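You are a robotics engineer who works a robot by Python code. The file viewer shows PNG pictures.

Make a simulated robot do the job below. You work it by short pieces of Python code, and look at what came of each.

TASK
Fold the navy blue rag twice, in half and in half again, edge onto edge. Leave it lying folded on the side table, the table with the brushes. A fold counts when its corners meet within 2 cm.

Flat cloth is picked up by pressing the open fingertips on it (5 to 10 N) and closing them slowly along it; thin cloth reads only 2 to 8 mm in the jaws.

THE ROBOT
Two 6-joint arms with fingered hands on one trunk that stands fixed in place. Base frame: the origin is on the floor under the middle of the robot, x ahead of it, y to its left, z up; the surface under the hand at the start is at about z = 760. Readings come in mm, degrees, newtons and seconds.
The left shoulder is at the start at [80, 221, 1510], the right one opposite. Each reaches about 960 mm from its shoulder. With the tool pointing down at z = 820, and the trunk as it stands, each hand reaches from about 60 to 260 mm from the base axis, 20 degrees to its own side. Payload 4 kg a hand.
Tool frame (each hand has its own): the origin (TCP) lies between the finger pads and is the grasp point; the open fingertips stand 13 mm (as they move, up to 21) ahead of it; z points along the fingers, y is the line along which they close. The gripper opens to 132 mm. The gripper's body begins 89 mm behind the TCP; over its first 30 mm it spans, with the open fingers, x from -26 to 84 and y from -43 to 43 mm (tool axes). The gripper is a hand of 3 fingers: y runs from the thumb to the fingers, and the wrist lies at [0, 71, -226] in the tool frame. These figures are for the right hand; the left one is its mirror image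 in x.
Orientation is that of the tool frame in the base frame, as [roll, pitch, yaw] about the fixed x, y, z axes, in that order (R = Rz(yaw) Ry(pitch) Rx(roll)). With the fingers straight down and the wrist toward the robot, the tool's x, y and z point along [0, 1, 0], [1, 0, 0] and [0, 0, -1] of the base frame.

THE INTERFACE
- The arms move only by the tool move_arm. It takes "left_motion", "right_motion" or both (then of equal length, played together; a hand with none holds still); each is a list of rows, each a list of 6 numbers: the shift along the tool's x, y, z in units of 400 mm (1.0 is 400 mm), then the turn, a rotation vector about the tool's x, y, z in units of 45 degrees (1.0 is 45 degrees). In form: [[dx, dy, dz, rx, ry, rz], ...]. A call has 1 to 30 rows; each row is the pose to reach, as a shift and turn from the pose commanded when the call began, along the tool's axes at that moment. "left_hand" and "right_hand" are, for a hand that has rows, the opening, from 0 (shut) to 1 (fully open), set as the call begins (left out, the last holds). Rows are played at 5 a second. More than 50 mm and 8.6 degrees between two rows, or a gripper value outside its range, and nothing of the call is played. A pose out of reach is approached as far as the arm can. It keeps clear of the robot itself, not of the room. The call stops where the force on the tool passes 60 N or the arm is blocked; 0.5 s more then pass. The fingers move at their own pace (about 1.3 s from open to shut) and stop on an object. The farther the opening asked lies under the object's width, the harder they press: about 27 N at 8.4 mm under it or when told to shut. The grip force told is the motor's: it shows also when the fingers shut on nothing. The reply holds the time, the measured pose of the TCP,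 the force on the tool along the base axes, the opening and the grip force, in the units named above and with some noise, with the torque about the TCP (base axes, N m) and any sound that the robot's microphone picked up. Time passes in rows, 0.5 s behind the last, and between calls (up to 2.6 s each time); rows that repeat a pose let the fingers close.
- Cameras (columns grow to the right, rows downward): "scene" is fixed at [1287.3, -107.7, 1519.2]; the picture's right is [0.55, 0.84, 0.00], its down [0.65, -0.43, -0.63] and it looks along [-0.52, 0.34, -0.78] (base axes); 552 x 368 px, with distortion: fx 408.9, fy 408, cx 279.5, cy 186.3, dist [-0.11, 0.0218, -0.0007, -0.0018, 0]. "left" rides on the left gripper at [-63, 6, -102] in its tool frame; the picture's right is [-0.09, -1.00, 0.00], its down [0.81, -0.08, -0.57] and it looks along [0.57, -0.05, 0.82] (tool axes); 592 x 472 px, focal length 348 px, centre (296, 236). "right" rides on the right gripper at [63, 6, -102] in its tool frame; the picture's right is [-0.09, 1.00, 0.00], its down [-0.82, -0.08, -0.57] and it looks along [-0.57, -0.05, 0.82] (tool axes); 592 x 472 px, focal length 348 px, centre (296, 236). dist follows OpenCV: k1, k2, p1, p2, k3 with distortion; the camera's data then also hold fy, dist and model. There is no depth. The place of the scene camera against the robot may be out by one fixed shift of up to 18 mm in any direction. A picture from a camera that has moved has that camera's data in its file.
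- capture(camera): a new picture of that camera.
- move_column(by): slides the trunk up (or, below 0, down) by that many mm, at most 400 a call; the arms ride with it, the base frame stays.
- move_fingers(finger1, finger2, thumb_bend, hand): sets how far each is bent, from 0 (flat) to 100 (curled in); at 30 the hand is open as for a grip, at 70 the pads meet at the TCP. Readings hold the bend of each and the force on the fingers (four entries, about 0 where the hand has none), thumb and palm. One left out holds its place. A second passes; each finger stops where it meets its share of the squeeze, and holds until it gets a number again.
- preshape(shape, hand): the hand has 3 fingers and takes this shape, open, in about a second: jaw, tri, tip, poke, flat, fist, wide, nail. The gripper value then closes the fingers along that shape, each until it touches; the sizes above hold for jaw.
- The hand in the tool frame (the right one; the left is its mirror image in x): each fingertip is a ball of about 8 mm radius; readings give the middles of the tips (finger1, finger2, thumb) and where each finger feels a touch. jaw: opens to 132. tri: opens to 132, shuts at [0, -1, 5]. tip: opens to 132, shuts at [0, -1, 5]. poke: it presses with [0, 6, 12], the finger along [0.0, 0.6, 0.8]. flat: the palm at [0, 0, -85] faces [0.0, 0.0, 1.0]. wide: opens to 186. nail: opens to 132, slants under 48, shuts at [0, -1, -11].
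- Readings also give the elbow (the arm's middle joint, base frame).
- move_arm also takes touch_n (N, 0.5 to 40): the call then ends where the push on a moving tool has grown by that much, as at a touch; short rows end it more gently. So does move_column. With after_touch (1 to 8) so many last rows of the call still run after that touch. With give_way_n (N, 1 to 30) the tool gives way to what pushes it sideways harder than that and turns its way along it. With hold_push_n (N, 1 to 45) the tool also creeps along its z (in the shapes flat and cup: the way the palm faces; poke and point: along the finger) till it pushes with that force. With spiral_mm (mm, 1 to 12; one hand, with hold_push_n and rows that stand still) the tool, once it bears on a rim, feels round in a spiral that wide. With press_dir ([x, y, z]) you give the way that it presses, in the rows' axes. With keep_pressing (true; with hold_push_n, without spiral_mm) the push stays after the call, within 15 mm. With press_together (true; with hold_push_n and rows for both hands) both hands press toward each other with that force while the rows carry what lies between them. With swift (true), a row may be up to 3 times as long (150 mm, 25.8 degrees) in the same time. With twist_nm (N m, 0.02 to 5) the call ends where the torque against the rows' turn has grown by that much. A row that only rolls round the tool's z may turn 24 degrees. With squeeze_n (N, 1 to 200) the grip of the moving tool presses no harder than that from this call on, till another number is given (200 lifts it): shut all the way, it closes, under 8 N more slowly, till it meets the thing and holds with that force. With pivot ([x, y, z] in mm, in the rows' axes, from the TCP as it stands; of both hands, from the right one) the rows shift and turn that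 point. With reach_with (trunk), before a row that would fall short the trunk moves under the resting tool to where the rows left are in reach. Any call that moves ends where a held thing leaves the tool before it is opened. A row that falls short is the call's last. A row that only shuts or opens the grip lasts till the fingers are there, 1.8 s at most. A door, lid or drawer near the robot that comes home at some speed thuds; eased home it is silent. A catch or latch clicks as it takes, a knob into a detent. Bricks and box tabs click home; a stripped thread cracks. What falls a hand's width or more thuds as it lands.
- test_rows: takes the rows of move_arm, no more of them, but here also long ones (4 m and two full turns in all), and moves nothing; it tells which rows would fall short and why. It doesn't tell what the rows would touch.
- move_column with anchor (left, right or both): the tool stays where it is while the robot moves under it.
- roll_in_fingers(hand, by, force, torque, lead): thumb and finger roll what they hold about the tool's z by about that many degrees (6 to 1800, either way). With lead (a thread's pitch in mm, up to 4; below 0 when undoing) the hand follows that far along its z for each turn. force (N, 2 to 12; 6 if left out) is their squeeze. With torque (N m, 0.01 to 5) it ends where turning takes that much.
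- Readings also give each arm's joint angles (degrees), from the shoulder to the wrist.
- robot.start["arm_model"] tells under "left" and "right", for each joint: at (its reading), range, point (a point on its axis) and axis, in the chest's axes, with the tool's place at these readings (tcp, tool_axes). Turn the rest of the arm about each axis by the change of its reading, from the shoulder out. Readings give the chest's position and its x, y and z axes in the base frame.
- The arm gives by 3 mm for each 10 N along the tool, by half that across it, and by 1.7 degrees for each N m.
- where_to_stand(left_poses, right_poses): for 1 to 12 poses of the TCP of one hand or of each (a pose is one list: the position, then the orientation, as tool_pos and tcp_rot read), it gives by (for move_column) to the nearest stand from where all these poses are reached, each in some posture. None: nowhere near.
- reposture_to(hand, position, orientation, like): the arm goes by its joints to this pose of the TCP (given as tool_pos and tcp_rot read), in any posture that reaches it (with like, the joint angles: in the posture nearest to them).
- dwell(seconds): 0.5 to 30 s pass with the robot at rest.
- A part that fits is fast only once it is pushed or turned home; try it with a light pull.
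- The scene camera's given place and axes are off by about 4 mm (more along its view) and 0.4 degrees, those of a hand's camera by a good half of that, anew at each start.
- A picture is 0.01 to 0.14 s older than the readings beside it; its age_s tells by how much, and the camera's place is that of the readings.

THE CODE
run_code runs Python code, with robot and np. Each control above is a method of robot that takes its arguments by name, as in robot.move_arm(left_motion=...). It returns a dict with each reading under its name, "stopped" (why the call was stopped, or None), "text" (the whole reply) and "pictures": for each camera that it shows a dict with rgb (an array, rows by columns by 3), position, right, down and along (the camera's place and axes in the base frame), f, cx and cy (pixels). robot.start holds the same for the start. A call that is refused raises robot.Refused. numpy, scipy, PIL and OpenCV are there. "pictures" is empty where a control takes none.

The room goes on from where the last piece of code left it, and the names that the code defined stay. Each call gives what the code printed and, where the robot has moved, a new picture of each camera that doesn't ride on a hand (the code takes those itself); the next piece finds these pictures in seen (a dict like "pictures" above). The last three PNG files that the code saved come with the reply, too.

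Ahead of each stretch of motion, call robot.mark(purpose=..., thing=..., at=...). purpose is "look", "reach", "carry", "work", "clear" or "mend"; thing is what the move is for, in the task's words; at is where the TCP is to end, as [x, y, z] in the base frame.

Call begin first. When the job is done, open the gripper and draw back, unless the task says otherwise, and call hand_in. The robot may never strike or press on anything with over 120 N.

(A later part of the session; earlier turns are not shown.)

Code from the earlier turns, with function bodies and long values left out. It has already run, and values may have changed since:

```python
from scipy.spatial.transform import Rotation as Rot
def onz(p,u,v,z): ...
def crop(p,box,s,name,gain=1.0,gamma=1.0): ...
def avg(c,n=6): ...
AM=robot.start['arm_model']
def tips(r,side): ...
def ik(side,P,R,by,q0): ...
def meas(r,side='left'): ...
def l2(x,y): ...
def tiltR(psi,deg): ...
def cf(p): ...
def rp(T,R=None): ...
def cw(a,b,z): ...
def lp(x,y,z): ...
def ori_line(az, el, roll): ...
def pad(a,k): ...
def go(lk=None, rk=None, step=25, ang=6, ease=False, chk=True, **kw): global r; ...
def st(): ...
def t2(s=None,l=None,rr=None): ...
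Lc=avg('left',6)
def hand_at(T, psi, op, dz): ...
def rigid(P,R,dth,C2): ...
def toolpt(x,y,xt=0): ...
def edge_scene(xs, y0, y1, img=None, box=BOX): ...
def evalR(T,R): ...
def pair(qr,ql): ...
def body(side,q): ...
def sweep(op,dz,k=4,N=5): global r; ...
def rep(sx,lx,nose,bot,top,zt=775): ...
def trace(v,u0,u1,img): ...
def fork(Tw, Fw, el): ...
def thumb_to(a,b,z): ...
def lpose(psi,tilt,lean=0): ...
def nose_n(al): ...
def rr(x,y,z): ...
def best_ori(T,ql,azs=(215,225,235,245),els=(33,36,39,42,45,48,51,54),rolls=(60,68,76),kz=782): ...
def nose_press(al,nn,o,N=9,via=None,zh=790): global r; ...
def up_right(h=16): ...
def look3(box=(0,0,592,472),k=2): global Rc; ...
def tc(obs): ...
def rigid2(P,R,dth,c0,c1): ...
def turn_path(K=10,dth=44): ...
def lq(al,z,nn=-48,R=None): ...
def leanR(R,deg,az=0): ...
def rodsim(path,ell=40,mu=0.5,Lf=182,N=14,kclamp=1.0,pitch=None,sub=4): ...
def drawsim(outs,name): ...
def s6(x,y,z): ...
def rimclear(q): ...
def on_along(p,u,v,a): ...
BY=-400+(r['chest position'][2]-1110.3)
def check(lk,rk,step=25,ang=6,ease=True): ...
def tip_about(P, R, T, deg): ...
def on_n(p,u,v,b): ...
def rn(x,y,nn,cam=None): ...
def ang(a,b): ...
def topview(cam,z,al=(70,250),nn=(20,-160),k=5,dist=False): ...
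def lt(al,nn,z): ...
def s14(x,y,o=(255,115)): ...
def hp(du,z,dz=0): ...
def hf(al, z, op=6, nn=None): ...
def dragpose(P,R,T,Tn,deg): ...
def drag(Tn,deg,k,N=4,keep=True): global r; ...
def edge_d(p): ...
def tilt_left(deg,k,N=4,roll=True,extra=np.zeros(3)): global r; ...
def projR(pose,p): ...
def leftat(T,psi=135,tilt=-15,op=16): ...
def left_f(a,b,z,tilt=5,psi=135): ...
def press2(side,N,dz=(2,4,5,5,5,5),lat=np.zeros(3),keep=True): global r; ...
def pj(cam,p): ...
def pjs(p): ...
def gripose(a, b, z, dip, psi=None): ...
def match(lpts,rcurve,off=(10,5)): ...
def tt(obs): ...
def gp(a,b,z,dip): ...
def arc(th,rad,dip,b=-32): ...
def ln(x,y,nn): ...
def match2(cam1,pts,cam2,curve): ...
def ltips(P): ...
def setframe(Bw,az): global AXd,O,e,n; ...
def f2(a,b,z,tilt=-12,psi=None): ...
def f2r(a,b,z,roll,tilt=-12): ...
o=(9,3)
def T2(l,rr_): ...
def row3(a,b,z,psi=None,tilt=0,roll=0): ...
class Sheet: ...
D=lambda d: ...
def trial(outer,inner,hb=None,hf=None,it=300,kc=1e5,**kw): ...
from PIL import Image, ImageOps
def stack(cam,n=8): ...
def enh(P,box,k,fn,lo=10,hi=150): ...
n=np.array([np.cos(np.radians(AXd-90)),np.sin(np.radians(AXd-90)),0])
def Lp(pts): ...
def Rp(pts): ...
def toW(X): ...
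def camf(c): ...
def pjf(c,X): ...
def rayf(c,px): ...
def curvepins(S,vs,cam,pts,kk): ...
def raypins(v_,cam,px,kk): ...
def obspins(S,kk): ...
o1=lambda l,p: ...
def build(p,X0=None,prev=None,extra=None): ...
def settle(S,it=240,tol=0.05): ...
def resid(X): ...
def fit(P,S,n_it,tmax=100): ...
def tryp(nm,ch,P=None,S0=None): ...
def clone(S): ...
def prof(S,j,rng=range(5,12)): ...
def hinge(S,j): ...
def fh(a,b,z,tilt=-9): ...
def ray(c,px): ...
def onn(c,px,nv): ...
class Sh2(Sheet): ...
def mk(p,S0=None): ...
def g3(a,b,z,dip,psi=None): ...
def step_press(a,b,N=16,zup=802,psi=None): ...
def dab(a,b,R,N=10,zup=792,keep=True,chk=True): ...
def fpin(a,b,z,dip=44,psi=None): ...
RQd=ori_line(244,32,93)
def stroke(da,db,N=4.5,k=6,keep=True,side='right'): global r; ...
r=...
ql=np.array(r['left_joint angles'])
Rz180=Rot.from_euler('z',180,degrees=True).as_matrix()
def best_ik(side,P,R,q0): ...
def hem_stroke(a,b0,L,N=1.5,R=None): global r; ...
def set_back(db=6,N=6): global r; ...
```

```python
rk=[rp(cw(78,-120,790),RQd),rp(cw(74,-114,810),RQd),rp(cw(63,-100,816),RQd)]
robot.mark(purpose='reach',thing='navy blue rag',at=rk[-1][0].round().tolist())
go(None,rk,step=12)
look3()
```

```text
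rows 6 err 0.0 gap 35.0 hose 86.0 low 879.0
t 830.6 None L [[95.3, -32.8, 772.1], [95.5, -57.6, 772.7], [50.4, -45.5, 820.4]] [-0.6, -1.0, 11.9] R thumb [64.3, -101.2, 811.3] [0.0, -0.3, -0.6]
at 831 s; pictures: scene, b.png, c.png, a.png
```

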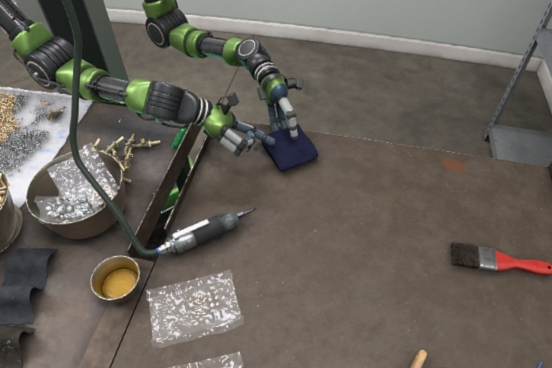

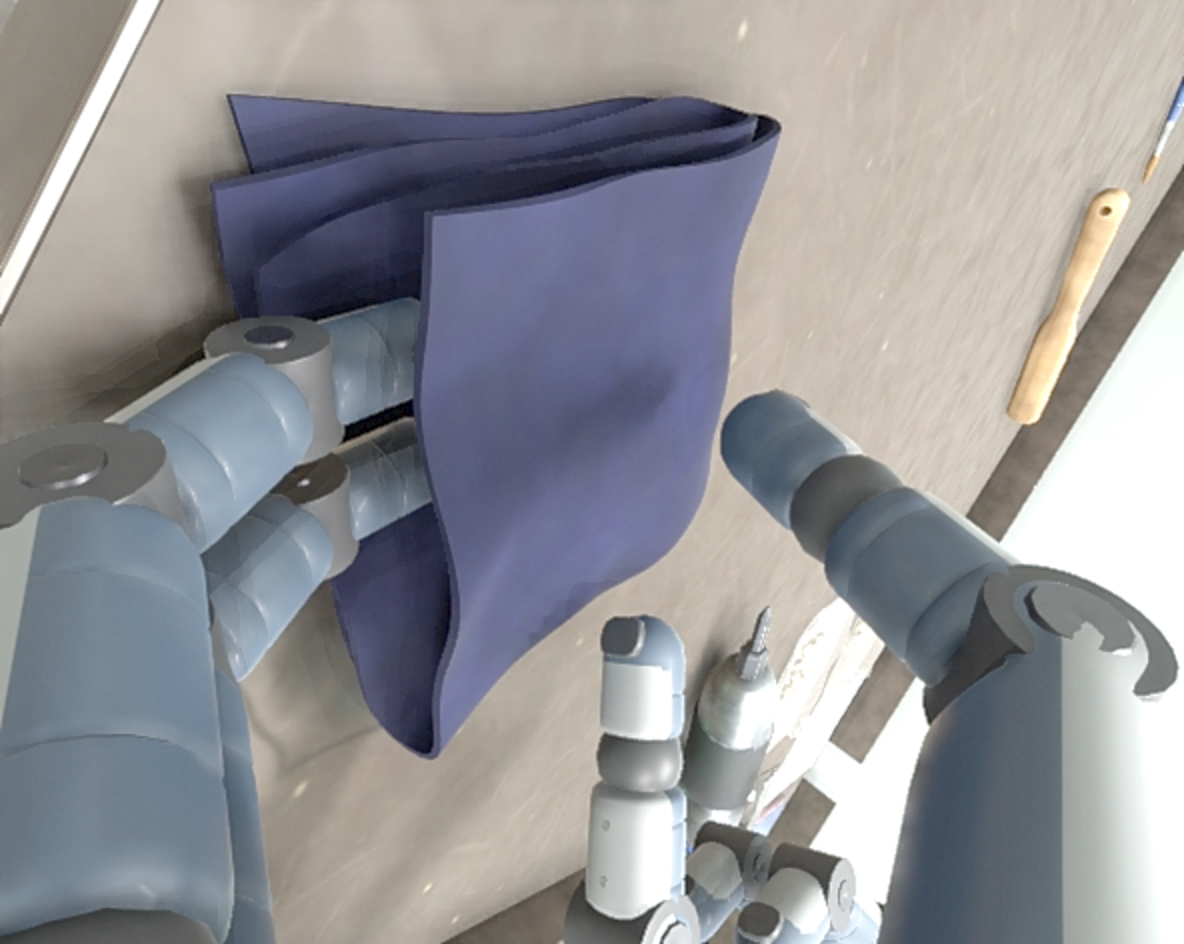

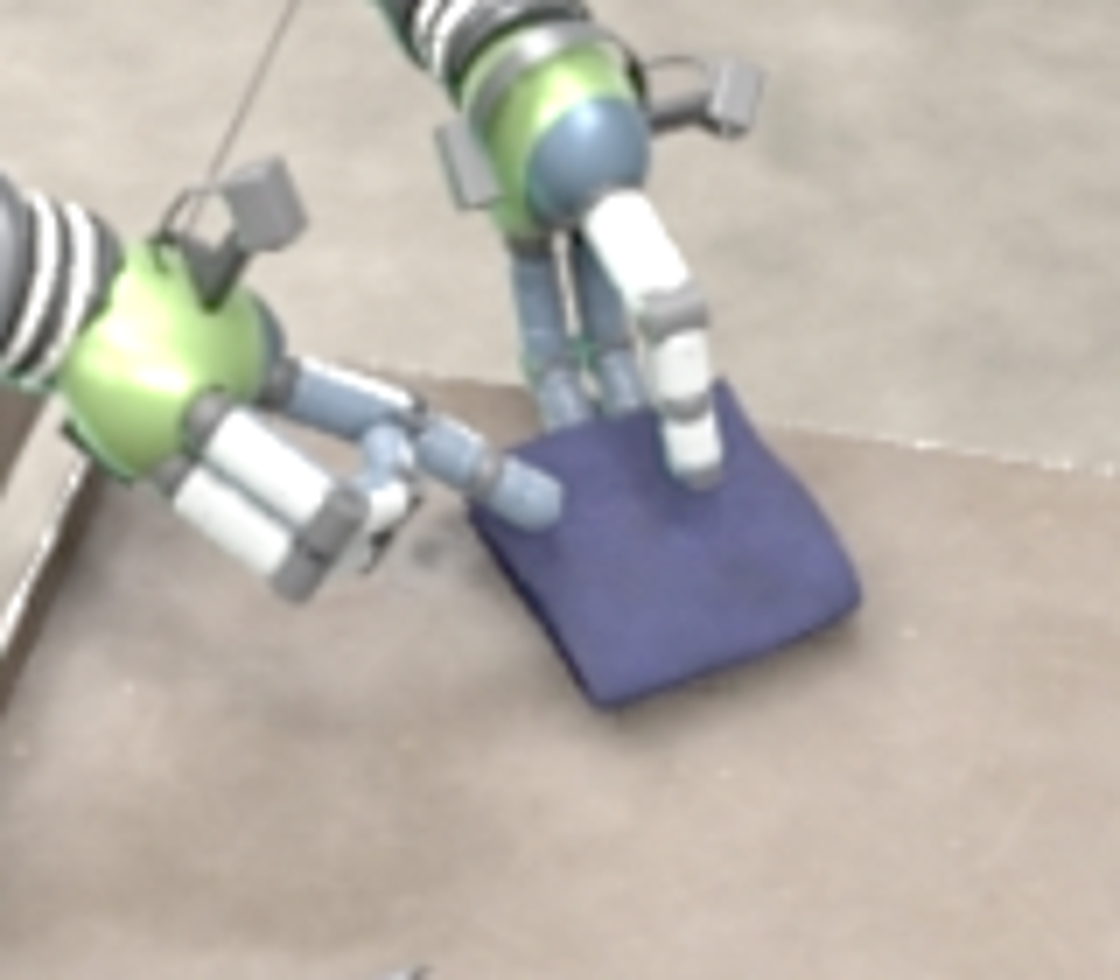

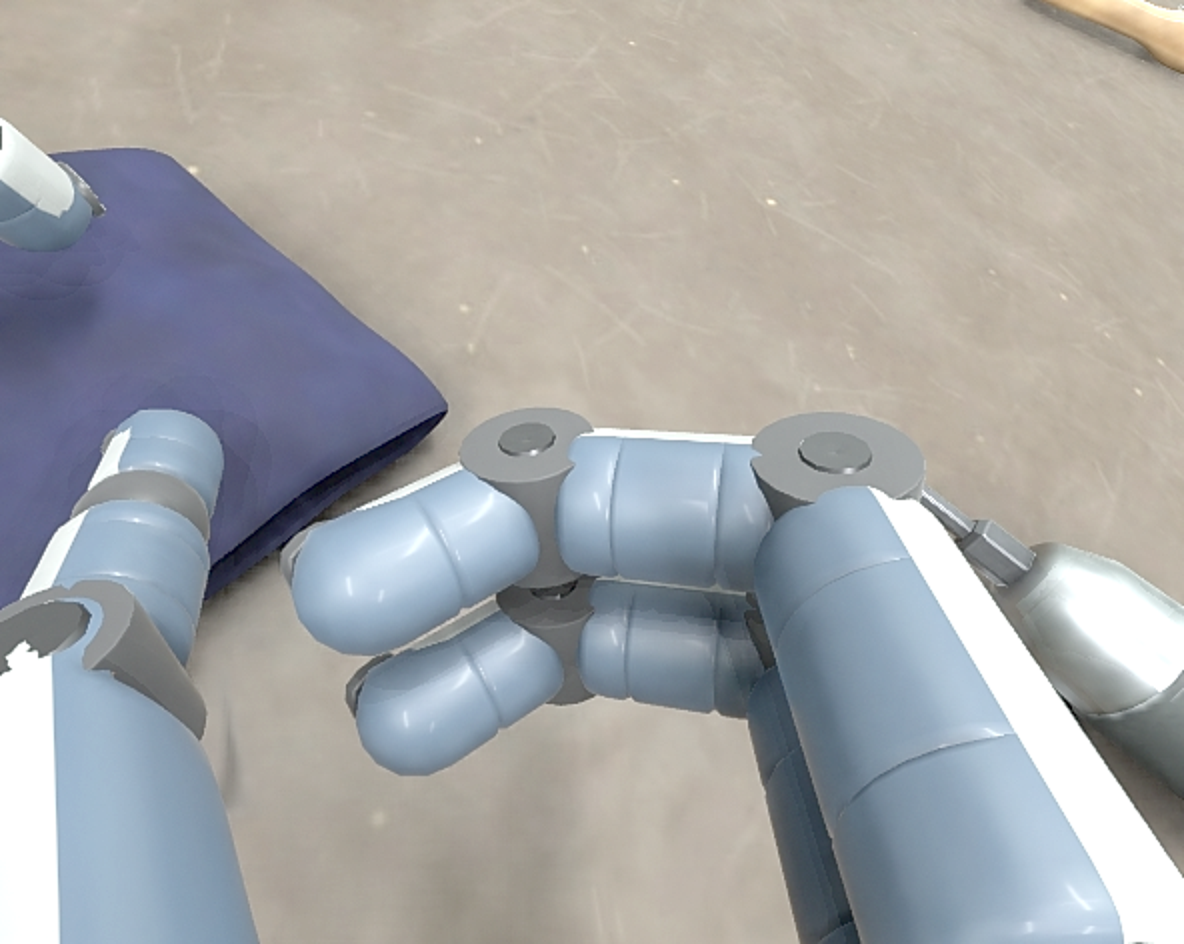

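```python
print('C',t2(s=(722,380),l=(426,213)))
robot.mark(purpose='work',thing='navy blue rag',at=rp(cw(64,-96,776),RQd)[0].round().tolist())
go(None,[rp(cw(64,-94,806),RQd),rp(cw(64,-96,778),RQd)],step=11)
Rc=avg('right',2); R1=Rc; T1=cf(tips(r,'right')[2])
def light_stroke(L,N=1.5,dd=2):
    global r
    P,Rm=meas(r,'right'); dn=(Rm.T@np.array([0,0,-1.])); z=cf(tips(r,'right')[2])[2]; d0=max(z-776,0)
    k=int(np.ceil(L/3.5)); f=list(np.linspace(0,1,k+1))[(0 if d0>0.5 else 1):]+[1]
    r=robot.move_arm(hold_push_n=N,press_dir=dn.tolist(),keep_pressing=True,right_motion=[list((Rm.T@(-L*n)*x+dn*(d0+dd*x))/400)+[0,0,0] for x in f]); st()
light_stroke(20)
look3(); crop(R1,(0,0,592,472),2,'c.png',1.25,0.62)
```

```text
C ([106.6, -5.4, 796.3], 1.1)
rows 4 err 0.0 gap 30.0 hose 92.0 low 895.0
t 831.9 None L [[95.4, -32.8, 772.1], [95.6, -57.6, 772.7], [50.5, -45.5, 820.4]] [-1.3, -0.9, 12.0] R thumb [64.4, -95.7, 778.2] [0.5, 0.3, 0.8]
t 834.0 None L [[95.3, -32.9, 771.8], [95.5, -57.7, 772.4], [50.4, -45.6, 820.1]] [-1.1, -0.4, 11.2] R thumb [64.1, -113.9, 775.4] [0.1, 0.6, 1.1]
at 834 s; pictures: scene, b.png, a.png, c.png
```

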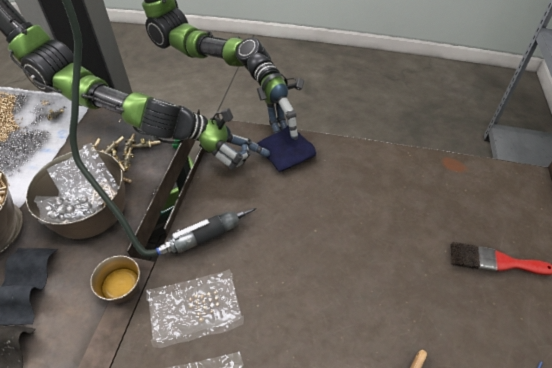

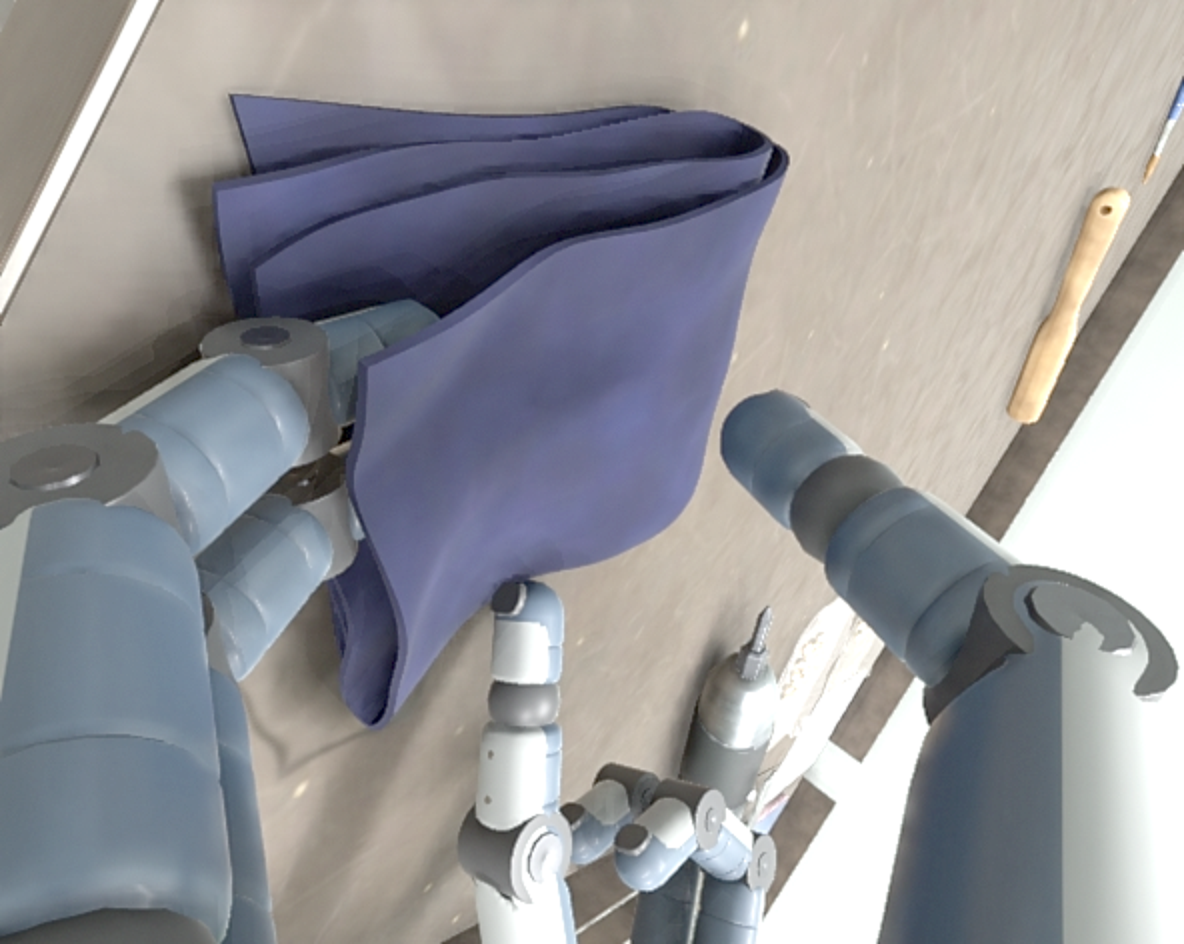

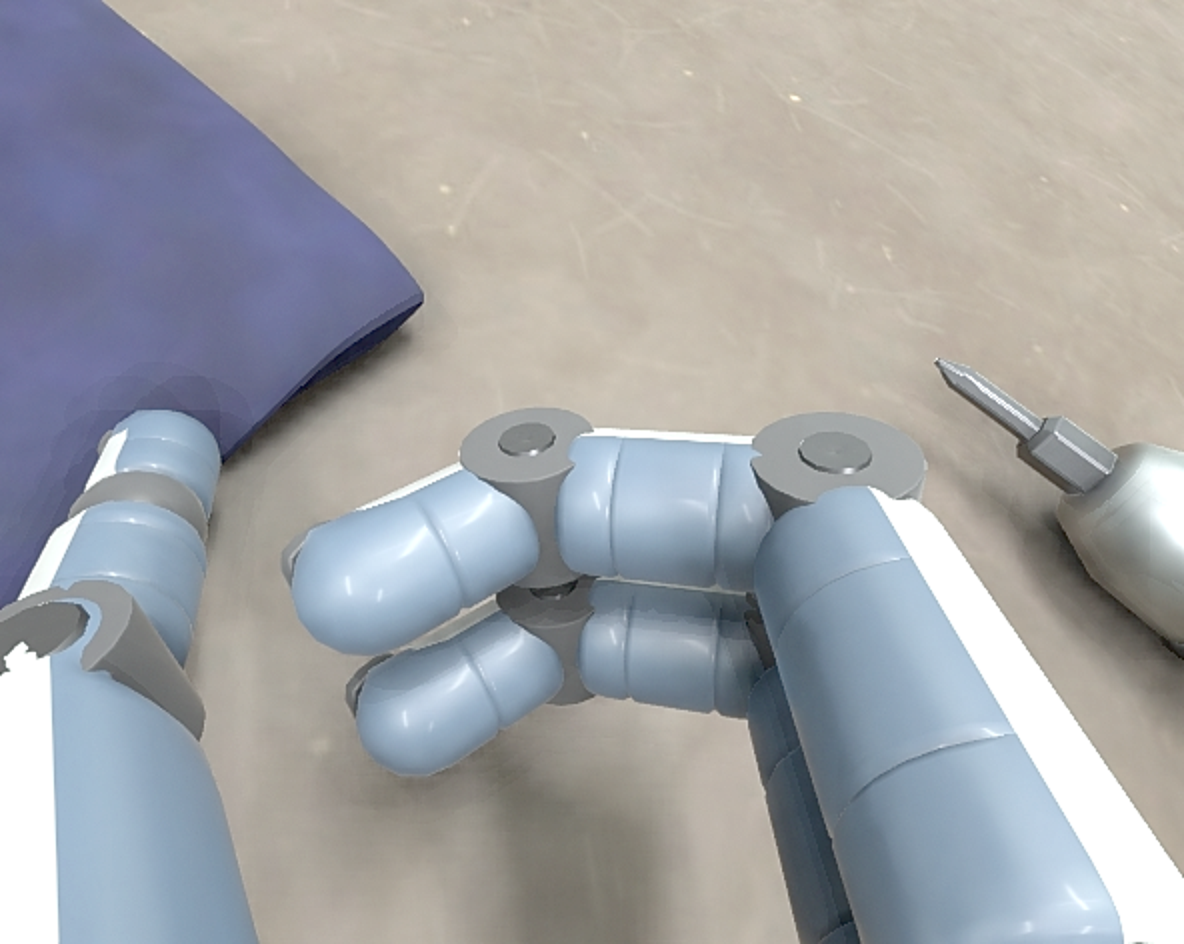

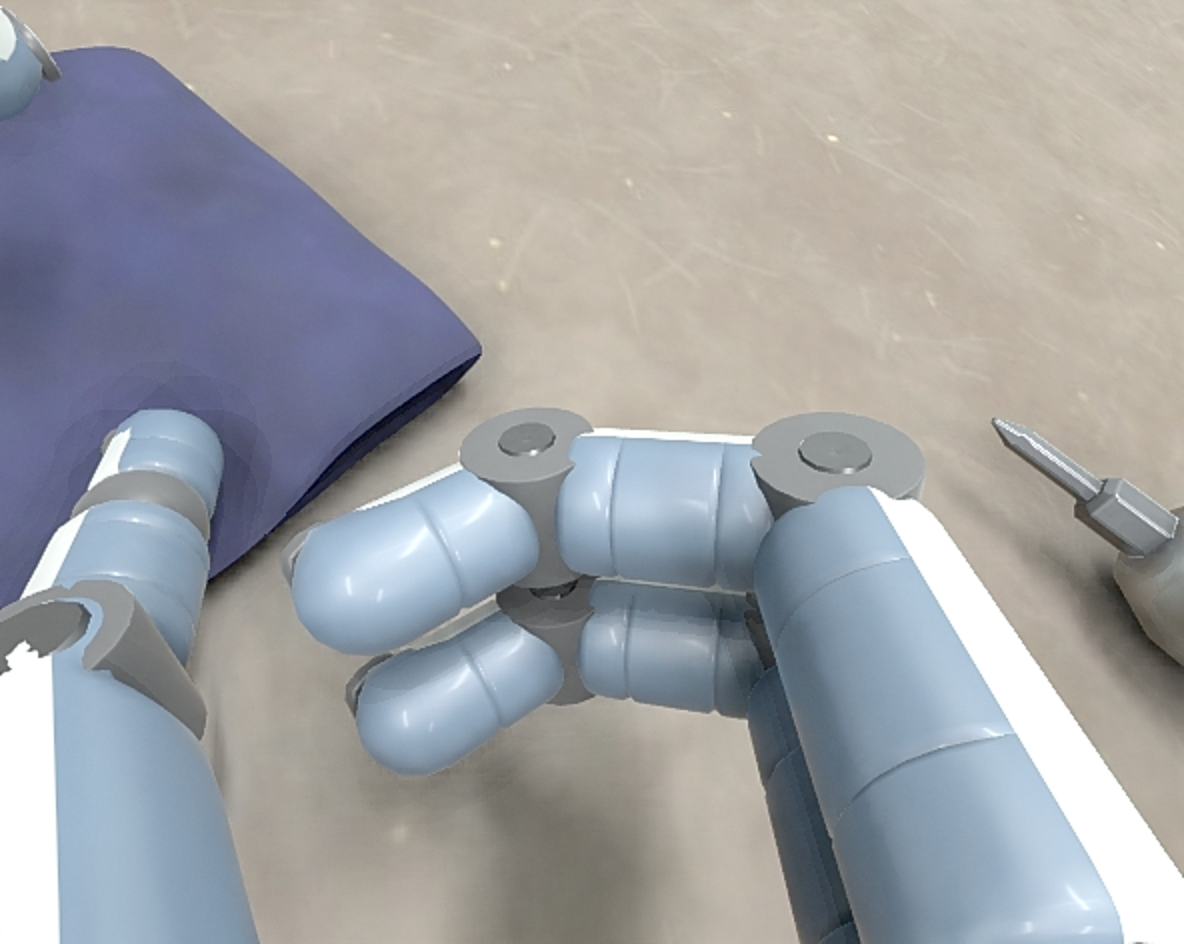

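```python
print('before',T1,[cf(onz(R1,*l2(x,y),770)).tolist() for x,y in ((210,580),(260,537),(310,485))])
print('after',[rr(x,y,770).tolist() for x,y in ((222,463),(260,425),(300,388))])
print('C',lp(360,362,798))
```

```text
before [ 64.4 -95.7 778.2] [[74.5, -113.7, 770.0], [63.4, -112.4, 770.0], [49.9, -109.3, 770.0]]
after [[57.9, -117.6, 770.0], [47.7, -114.9, 770.0], [36.4, -112.3, 770.0]]
C [116.7 -20.2 798. ]
at 834 s; pictures: none, as the robot has not moved
```

```python
press2('right',11,dz=(2,4,5,5,5,5),lat=-2*n)
look3(); Lp=Lc; crop(Rc,(0,0,592,472),2,'c.png',1.25,0.62)
rk=[rp(cw(64,-116,790),RQd),rp(cw(60,-110,808),RQd),rp(cw(49,-95,814),RQd)]
robot.mark(purpose='reach',thing='navy blue rag',at=rk[-1][0].round().tolist())
go(None,rk,step=12)
import shutil; shutil.copy('c.png','d.png')
look3(); Image.open('d.png').save('e.png')
```

```text
t 835.4 None L [[94.6, -33.8, 774.1], [94.7, -57.8, 773.0], [50.8, -45.7, 820.3]] [-0.4, 0.9, 12.2] R thumb [64.1, -115.4, 774.0] [0.0, 0.4, 10.6]
rows 6 err 0.0 gap 30.0 hose 81.0 low 888.0
t 837.2 None L [[95.4, -34.0, 772.6], [95.4, -57.5, 772.2], [50.4, -45.5, 820.2]] [-1.2, -1.0, 12.2] R thumb [49.2, -97.3, 807.3] [-0.6, 0.5, 0.2]
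at 837 s; pictures: scene, c.png, a.png, e.png
```

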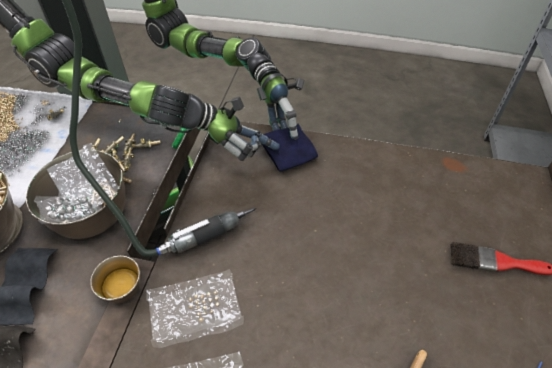

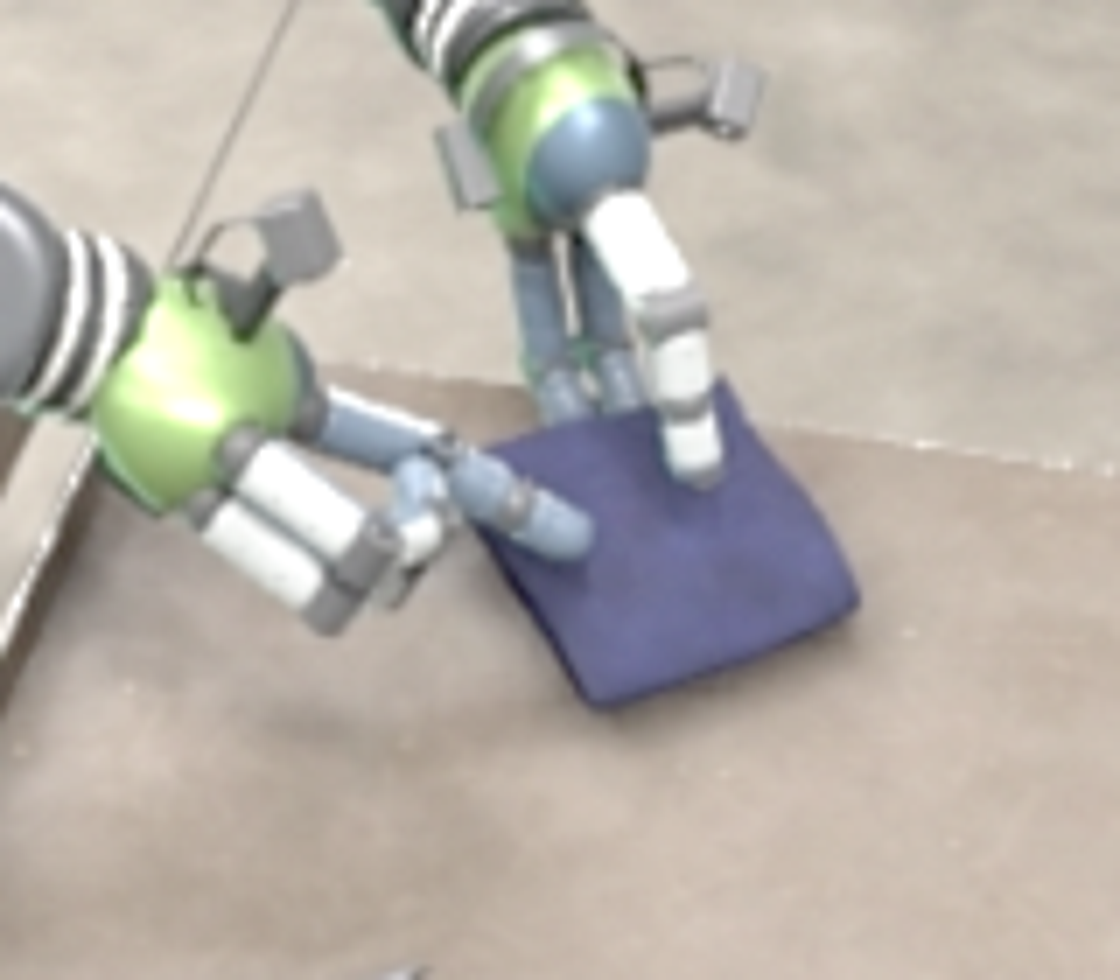

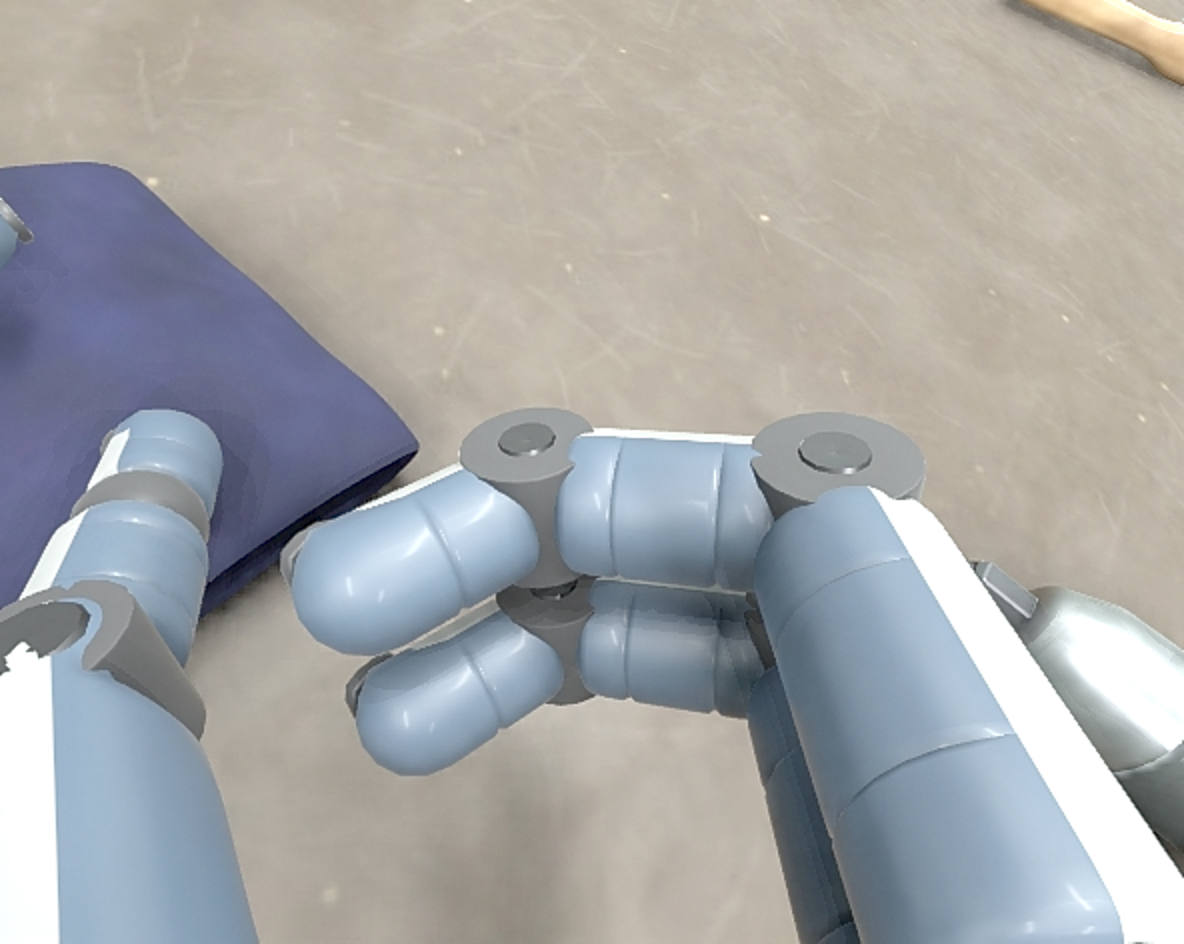

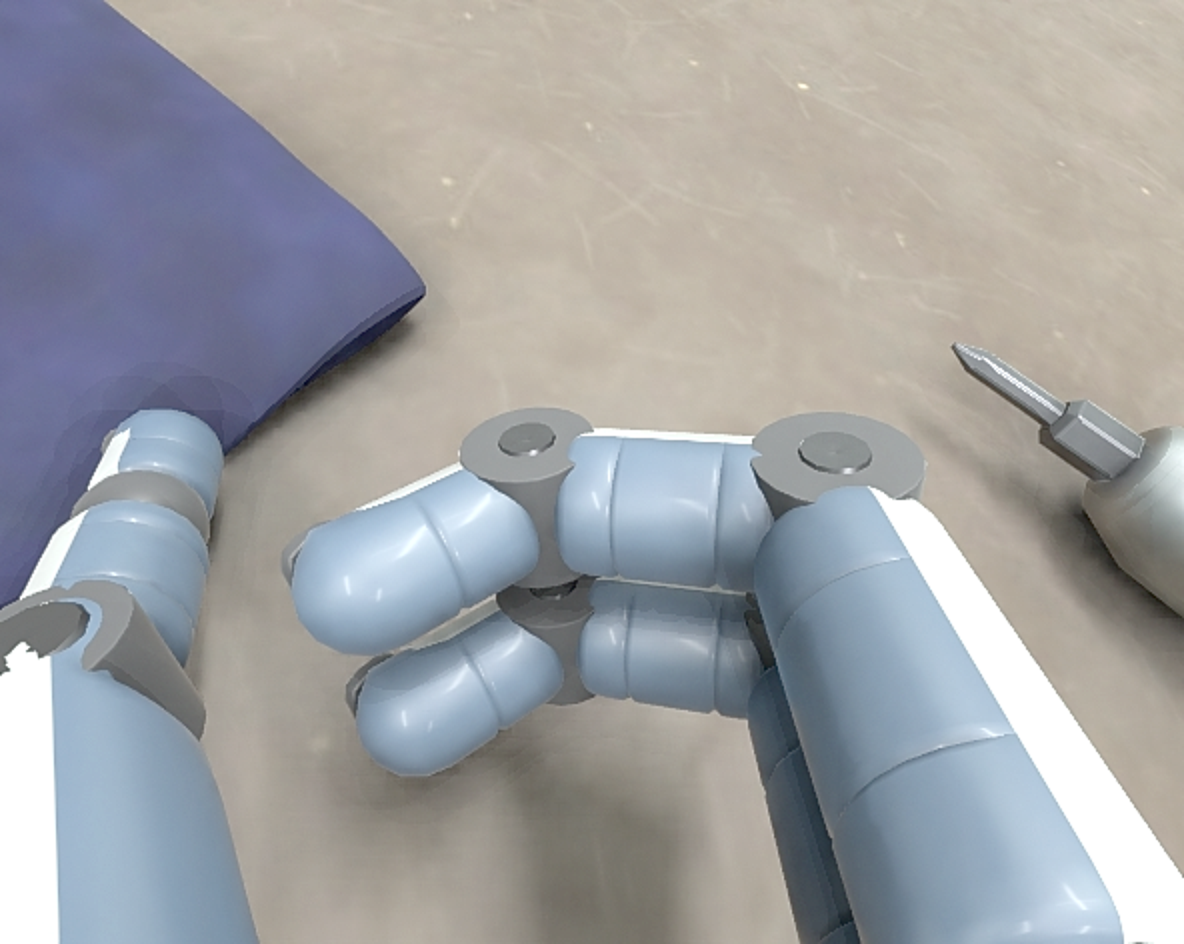

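View /tmp/b.png

```text
The path /tmp/b.png does not exist. Please provide a valid path.
```

```python
import os; print(os.getcwd())
crop(Lc,(0,0,592,472),2,'b.png',1.25,0.62)
```

```text
/workdir/runs/start0
at 837 s; pictures: b.png
```

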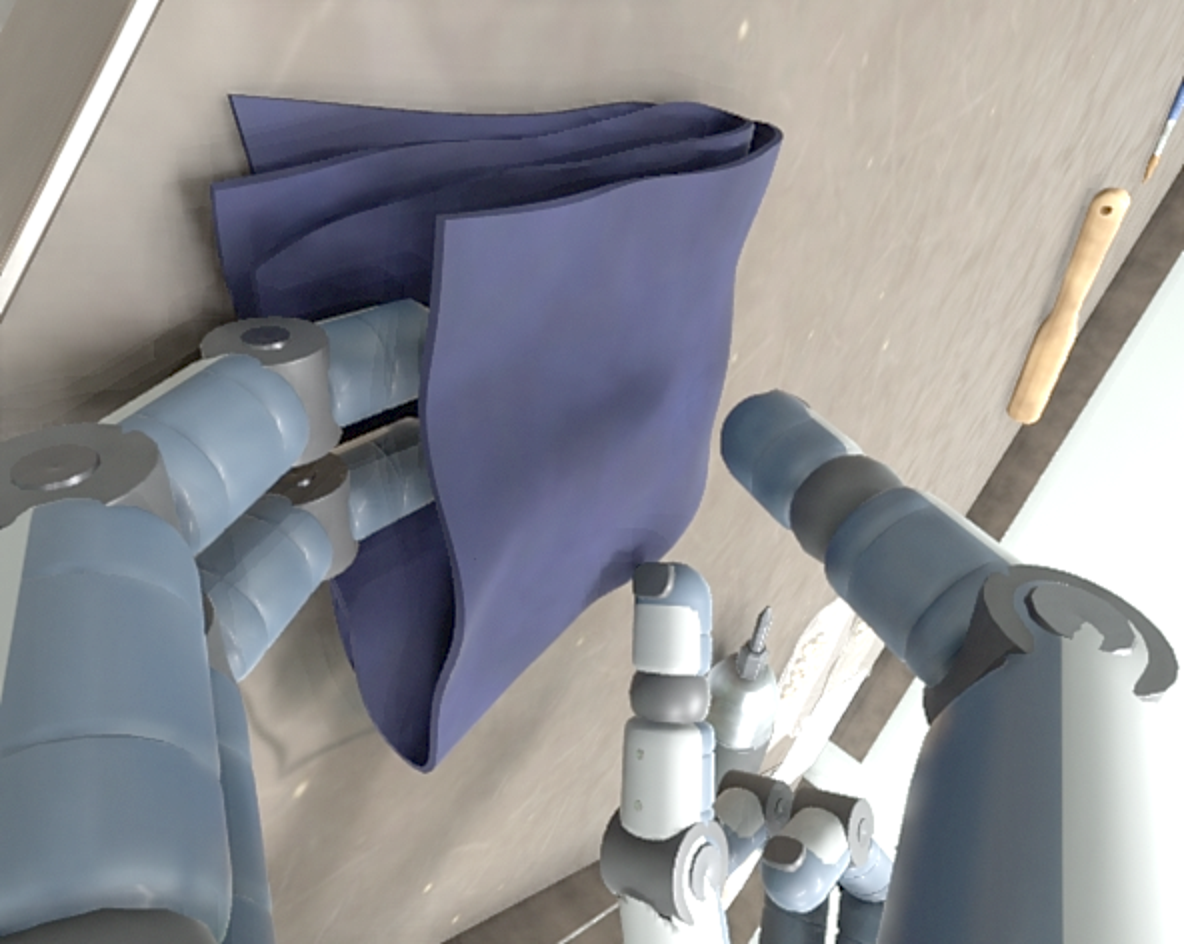

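```python
lk=[fpin(96,-45,782),fpin(112,-45,786),fpin(130,-43,796,48),fpin(140,-34,822,56),gripose(122,-28,852,60)]
rk=[rp(cw(52,-102,816),RQd),rp(cw(64,-112,822),RQd),rp(cw(80,-120,825),RQd),rp(cw(92,-126,826),ori_line(248,32,93)),rp(cw(98,-128,826),ori_line(250,32,93))]
robot.mark(purpose='clear',thing='navy blue rag',at=lk[-1][0].round().tolist())
go(lk,rk,step=12,ease=True)
look3()
```

```text
rows 10 err 0.0 gap 35.0 hose 68.0 low 876.0
t 840.4 None L [[150.1, -15.8, 832.0], [150.0, -39.5, 830.4], [93.6, -27.4, 865.2]] [-1.0, 0.3, 0.4] R thumb [99.7, -129.1, 825.3] [-0.1, 0.4, -0.6]
at 840 s; pictures: scene, b.png, c.png, a.png
```

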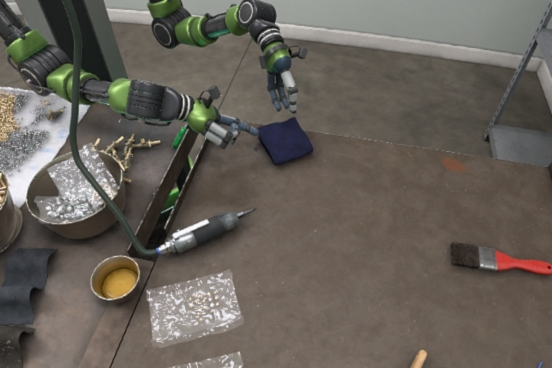

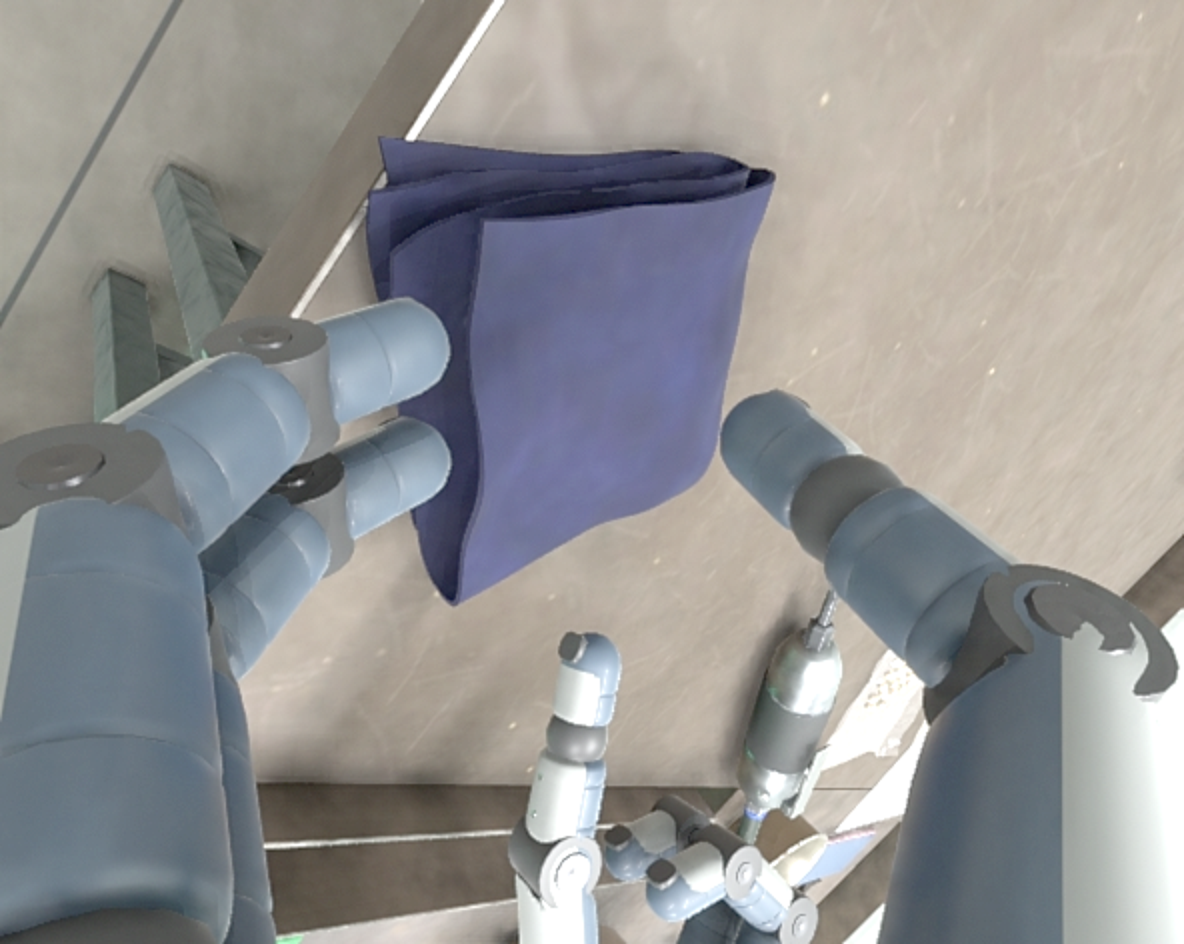

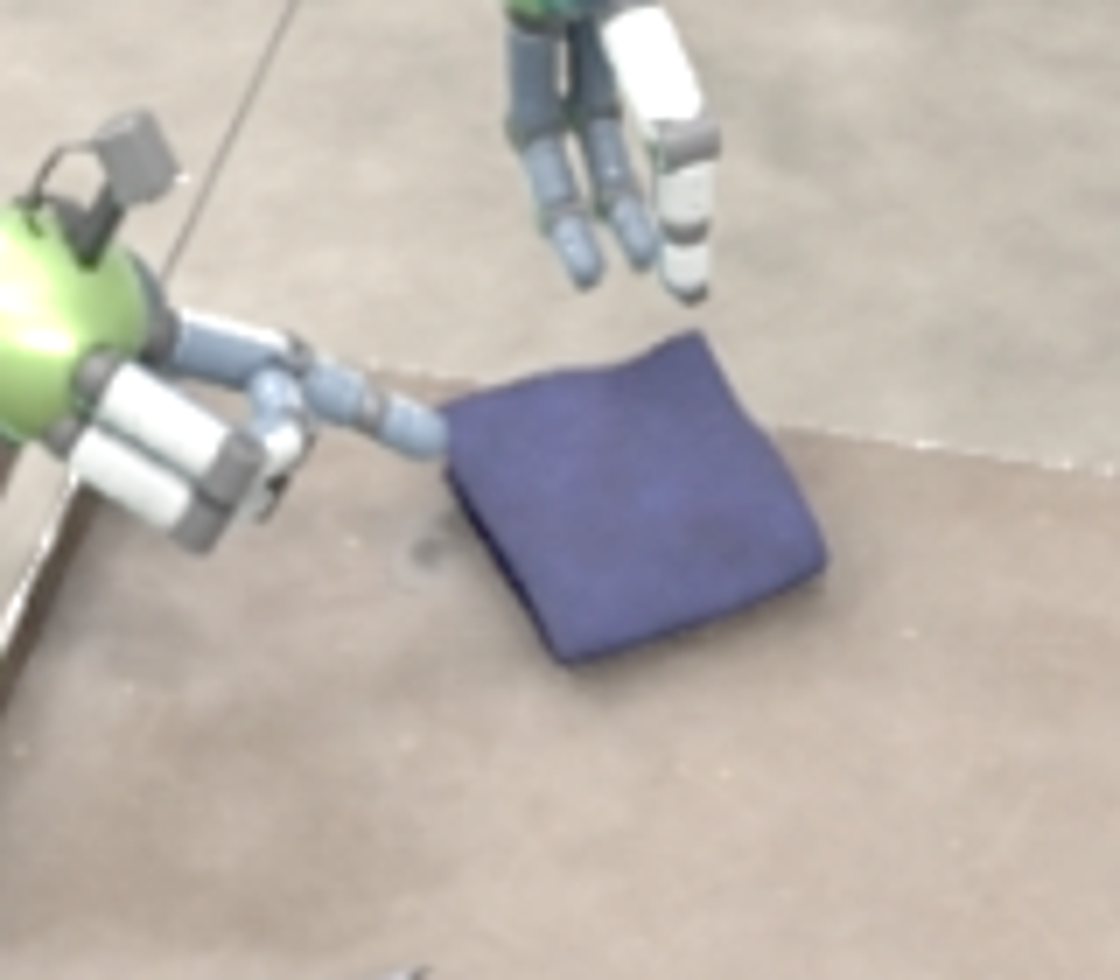

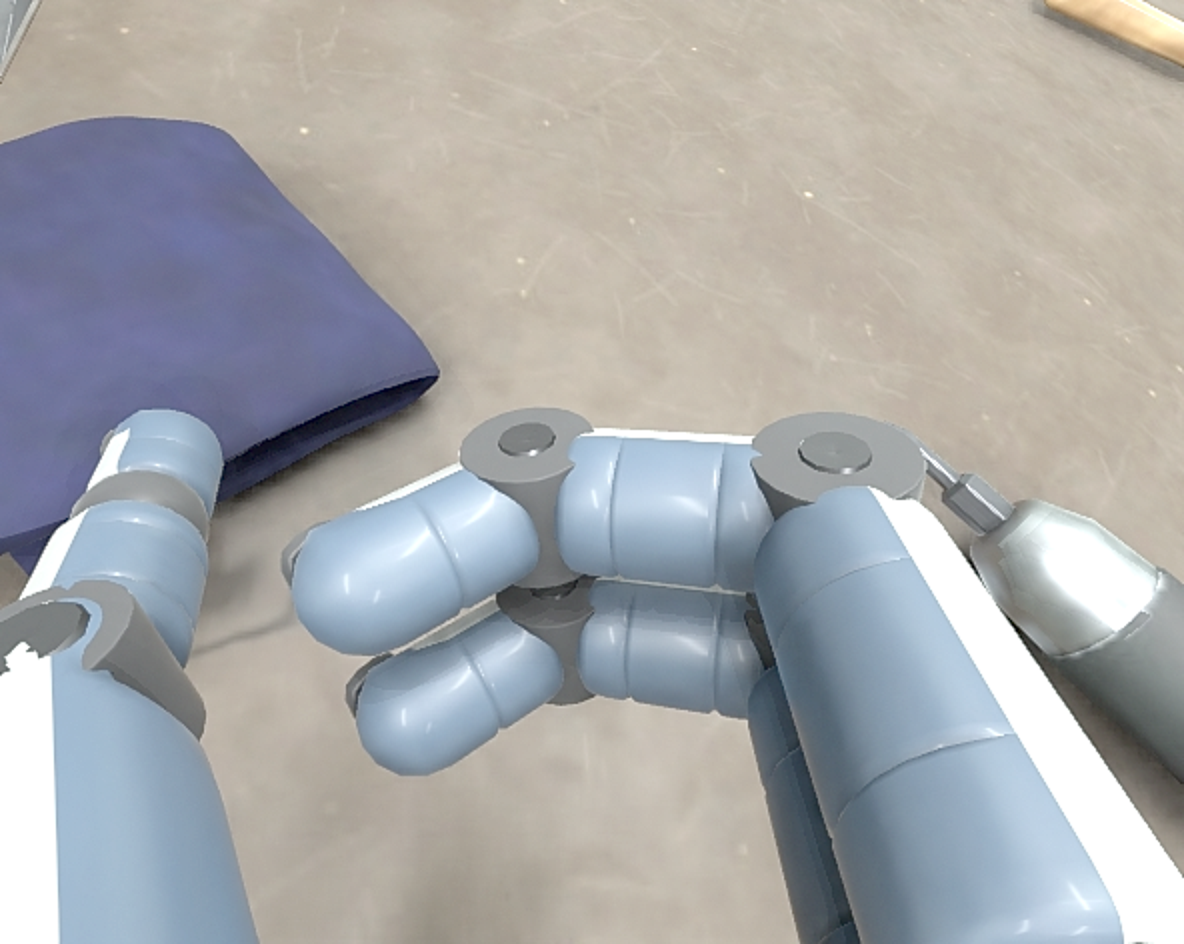

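```python
def P_(v): return cw(*v)
Bn=lp(379,137,766); print('B',Bn,edge_d(P_(Bn)),'A',lp(370,191,770),'D',lp(391,252,769))
print('C',t2(s=(699,328),l=(481,219)))
print('NR',[lp(454,604,z) for z in (788,793,798)], 'NL',lp(414,525,765))
print('nose',t2(s=(828,560),l=(775,175)),'junction',t2(s=(565,664),rr=(438+9,374+3)))
hem_L=[(470,597),(500,580),(550,553),(600,526),(650,507)]
hem_R=[(0,541),(65,522),(222,462),(270,440),(320,413),(370,390),(410,378),(438,374)]
match(hem_L,hem_R,off=o)
print('base hem',[rr(x,y,763).tolist() for x,y in ((222,502),(300,462),(380,420))])
Ls=stack('left',8); enh(Ls,(175,55,400,155),6,'a.png',10,170)
```

```text
B [136.2   2.7 766. ] -6.3027359282084765 A [140.3  -7.7 770. ] D [136.2 -22.2 769. ]
C ([127.4, -4.1, 804.8], 0.7)
NR [array([ 129.6, -127.4,  788. ]), array([ 131.3, -121.9,  793. ]), array([ 133.1, -116.4,  798. ])] NL [ 134.  -111.4  765. ]
nose ([23.8, -4.5, 776.8], 1.1) junction ([22.3, -109.0, 771.9], 0.4)
(470, 597) [ 129.1 -112.9  800.5] 0.6
(500, 580) [ 118.2 -113.6  797. ] 1.1
(550, 553) [  99.  -113.4  792.5] 0.8
(600, 526) [  78.  -112.6  788. ] 0.3
(650, 507) [  56.9 -112.1  786.5] 1.1
base hem [[92.9, -106.2, 763.0], [70.5, -106.6, 763.0], [44.4, -106.8, 763.0]]
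at 840 s; pictures: a.png
```

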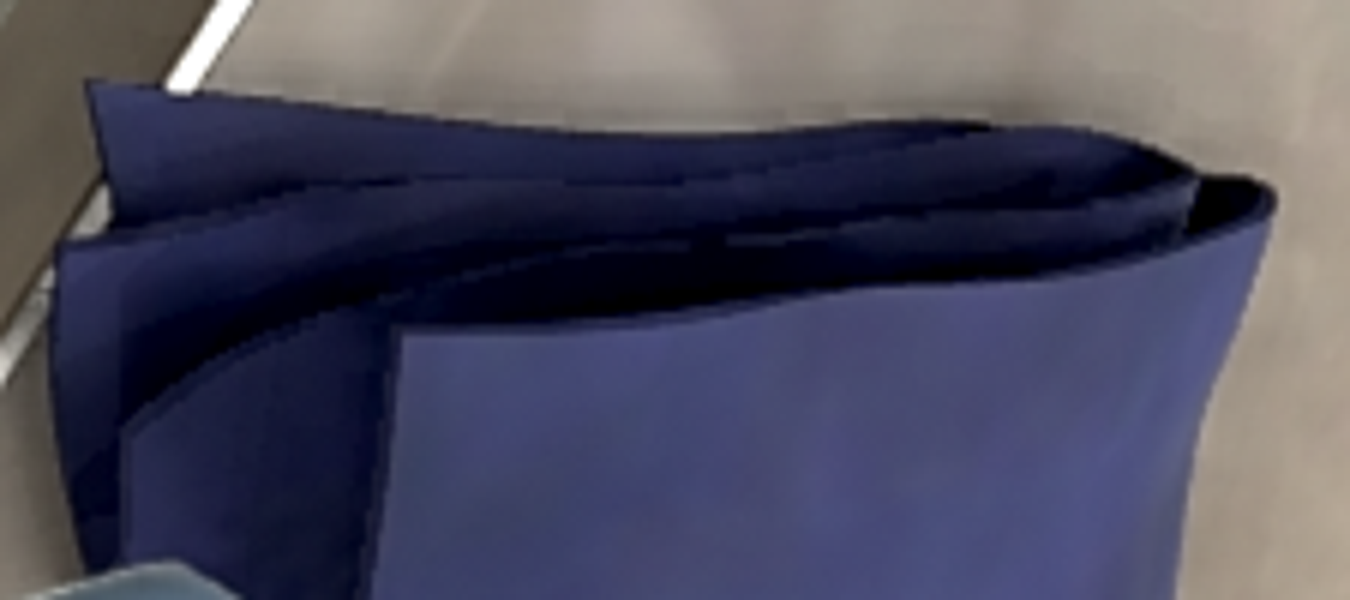

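```python
lk=[row3(85,-22,848,tilt=-14),row3(38,-18,826,tilt=-2),row3(29,-18,800,tilt=0)]
robot.mark(purpose='mend',thing='navy blue rag',at=row3(27,-18,775)[0].round().tolist())
go(lk,None,step=20,ease=True,left_hand=0)
look3()
```

```text
rows 9 err 0.0 gap 79.0 hose 69.0 low 873.0
t 842.7 None L [[32.9, -7.7, 797.7], [30.6, -31.7, 797.5], [28.9, -18.6, 799.5]] [0.5, -0.2, -0.1] R thumb [99.9, -129.3, 825.0] [0.1, -0.6, 0.0]
at 843 s; pictures: scene, b.png, c.png, a.png
```

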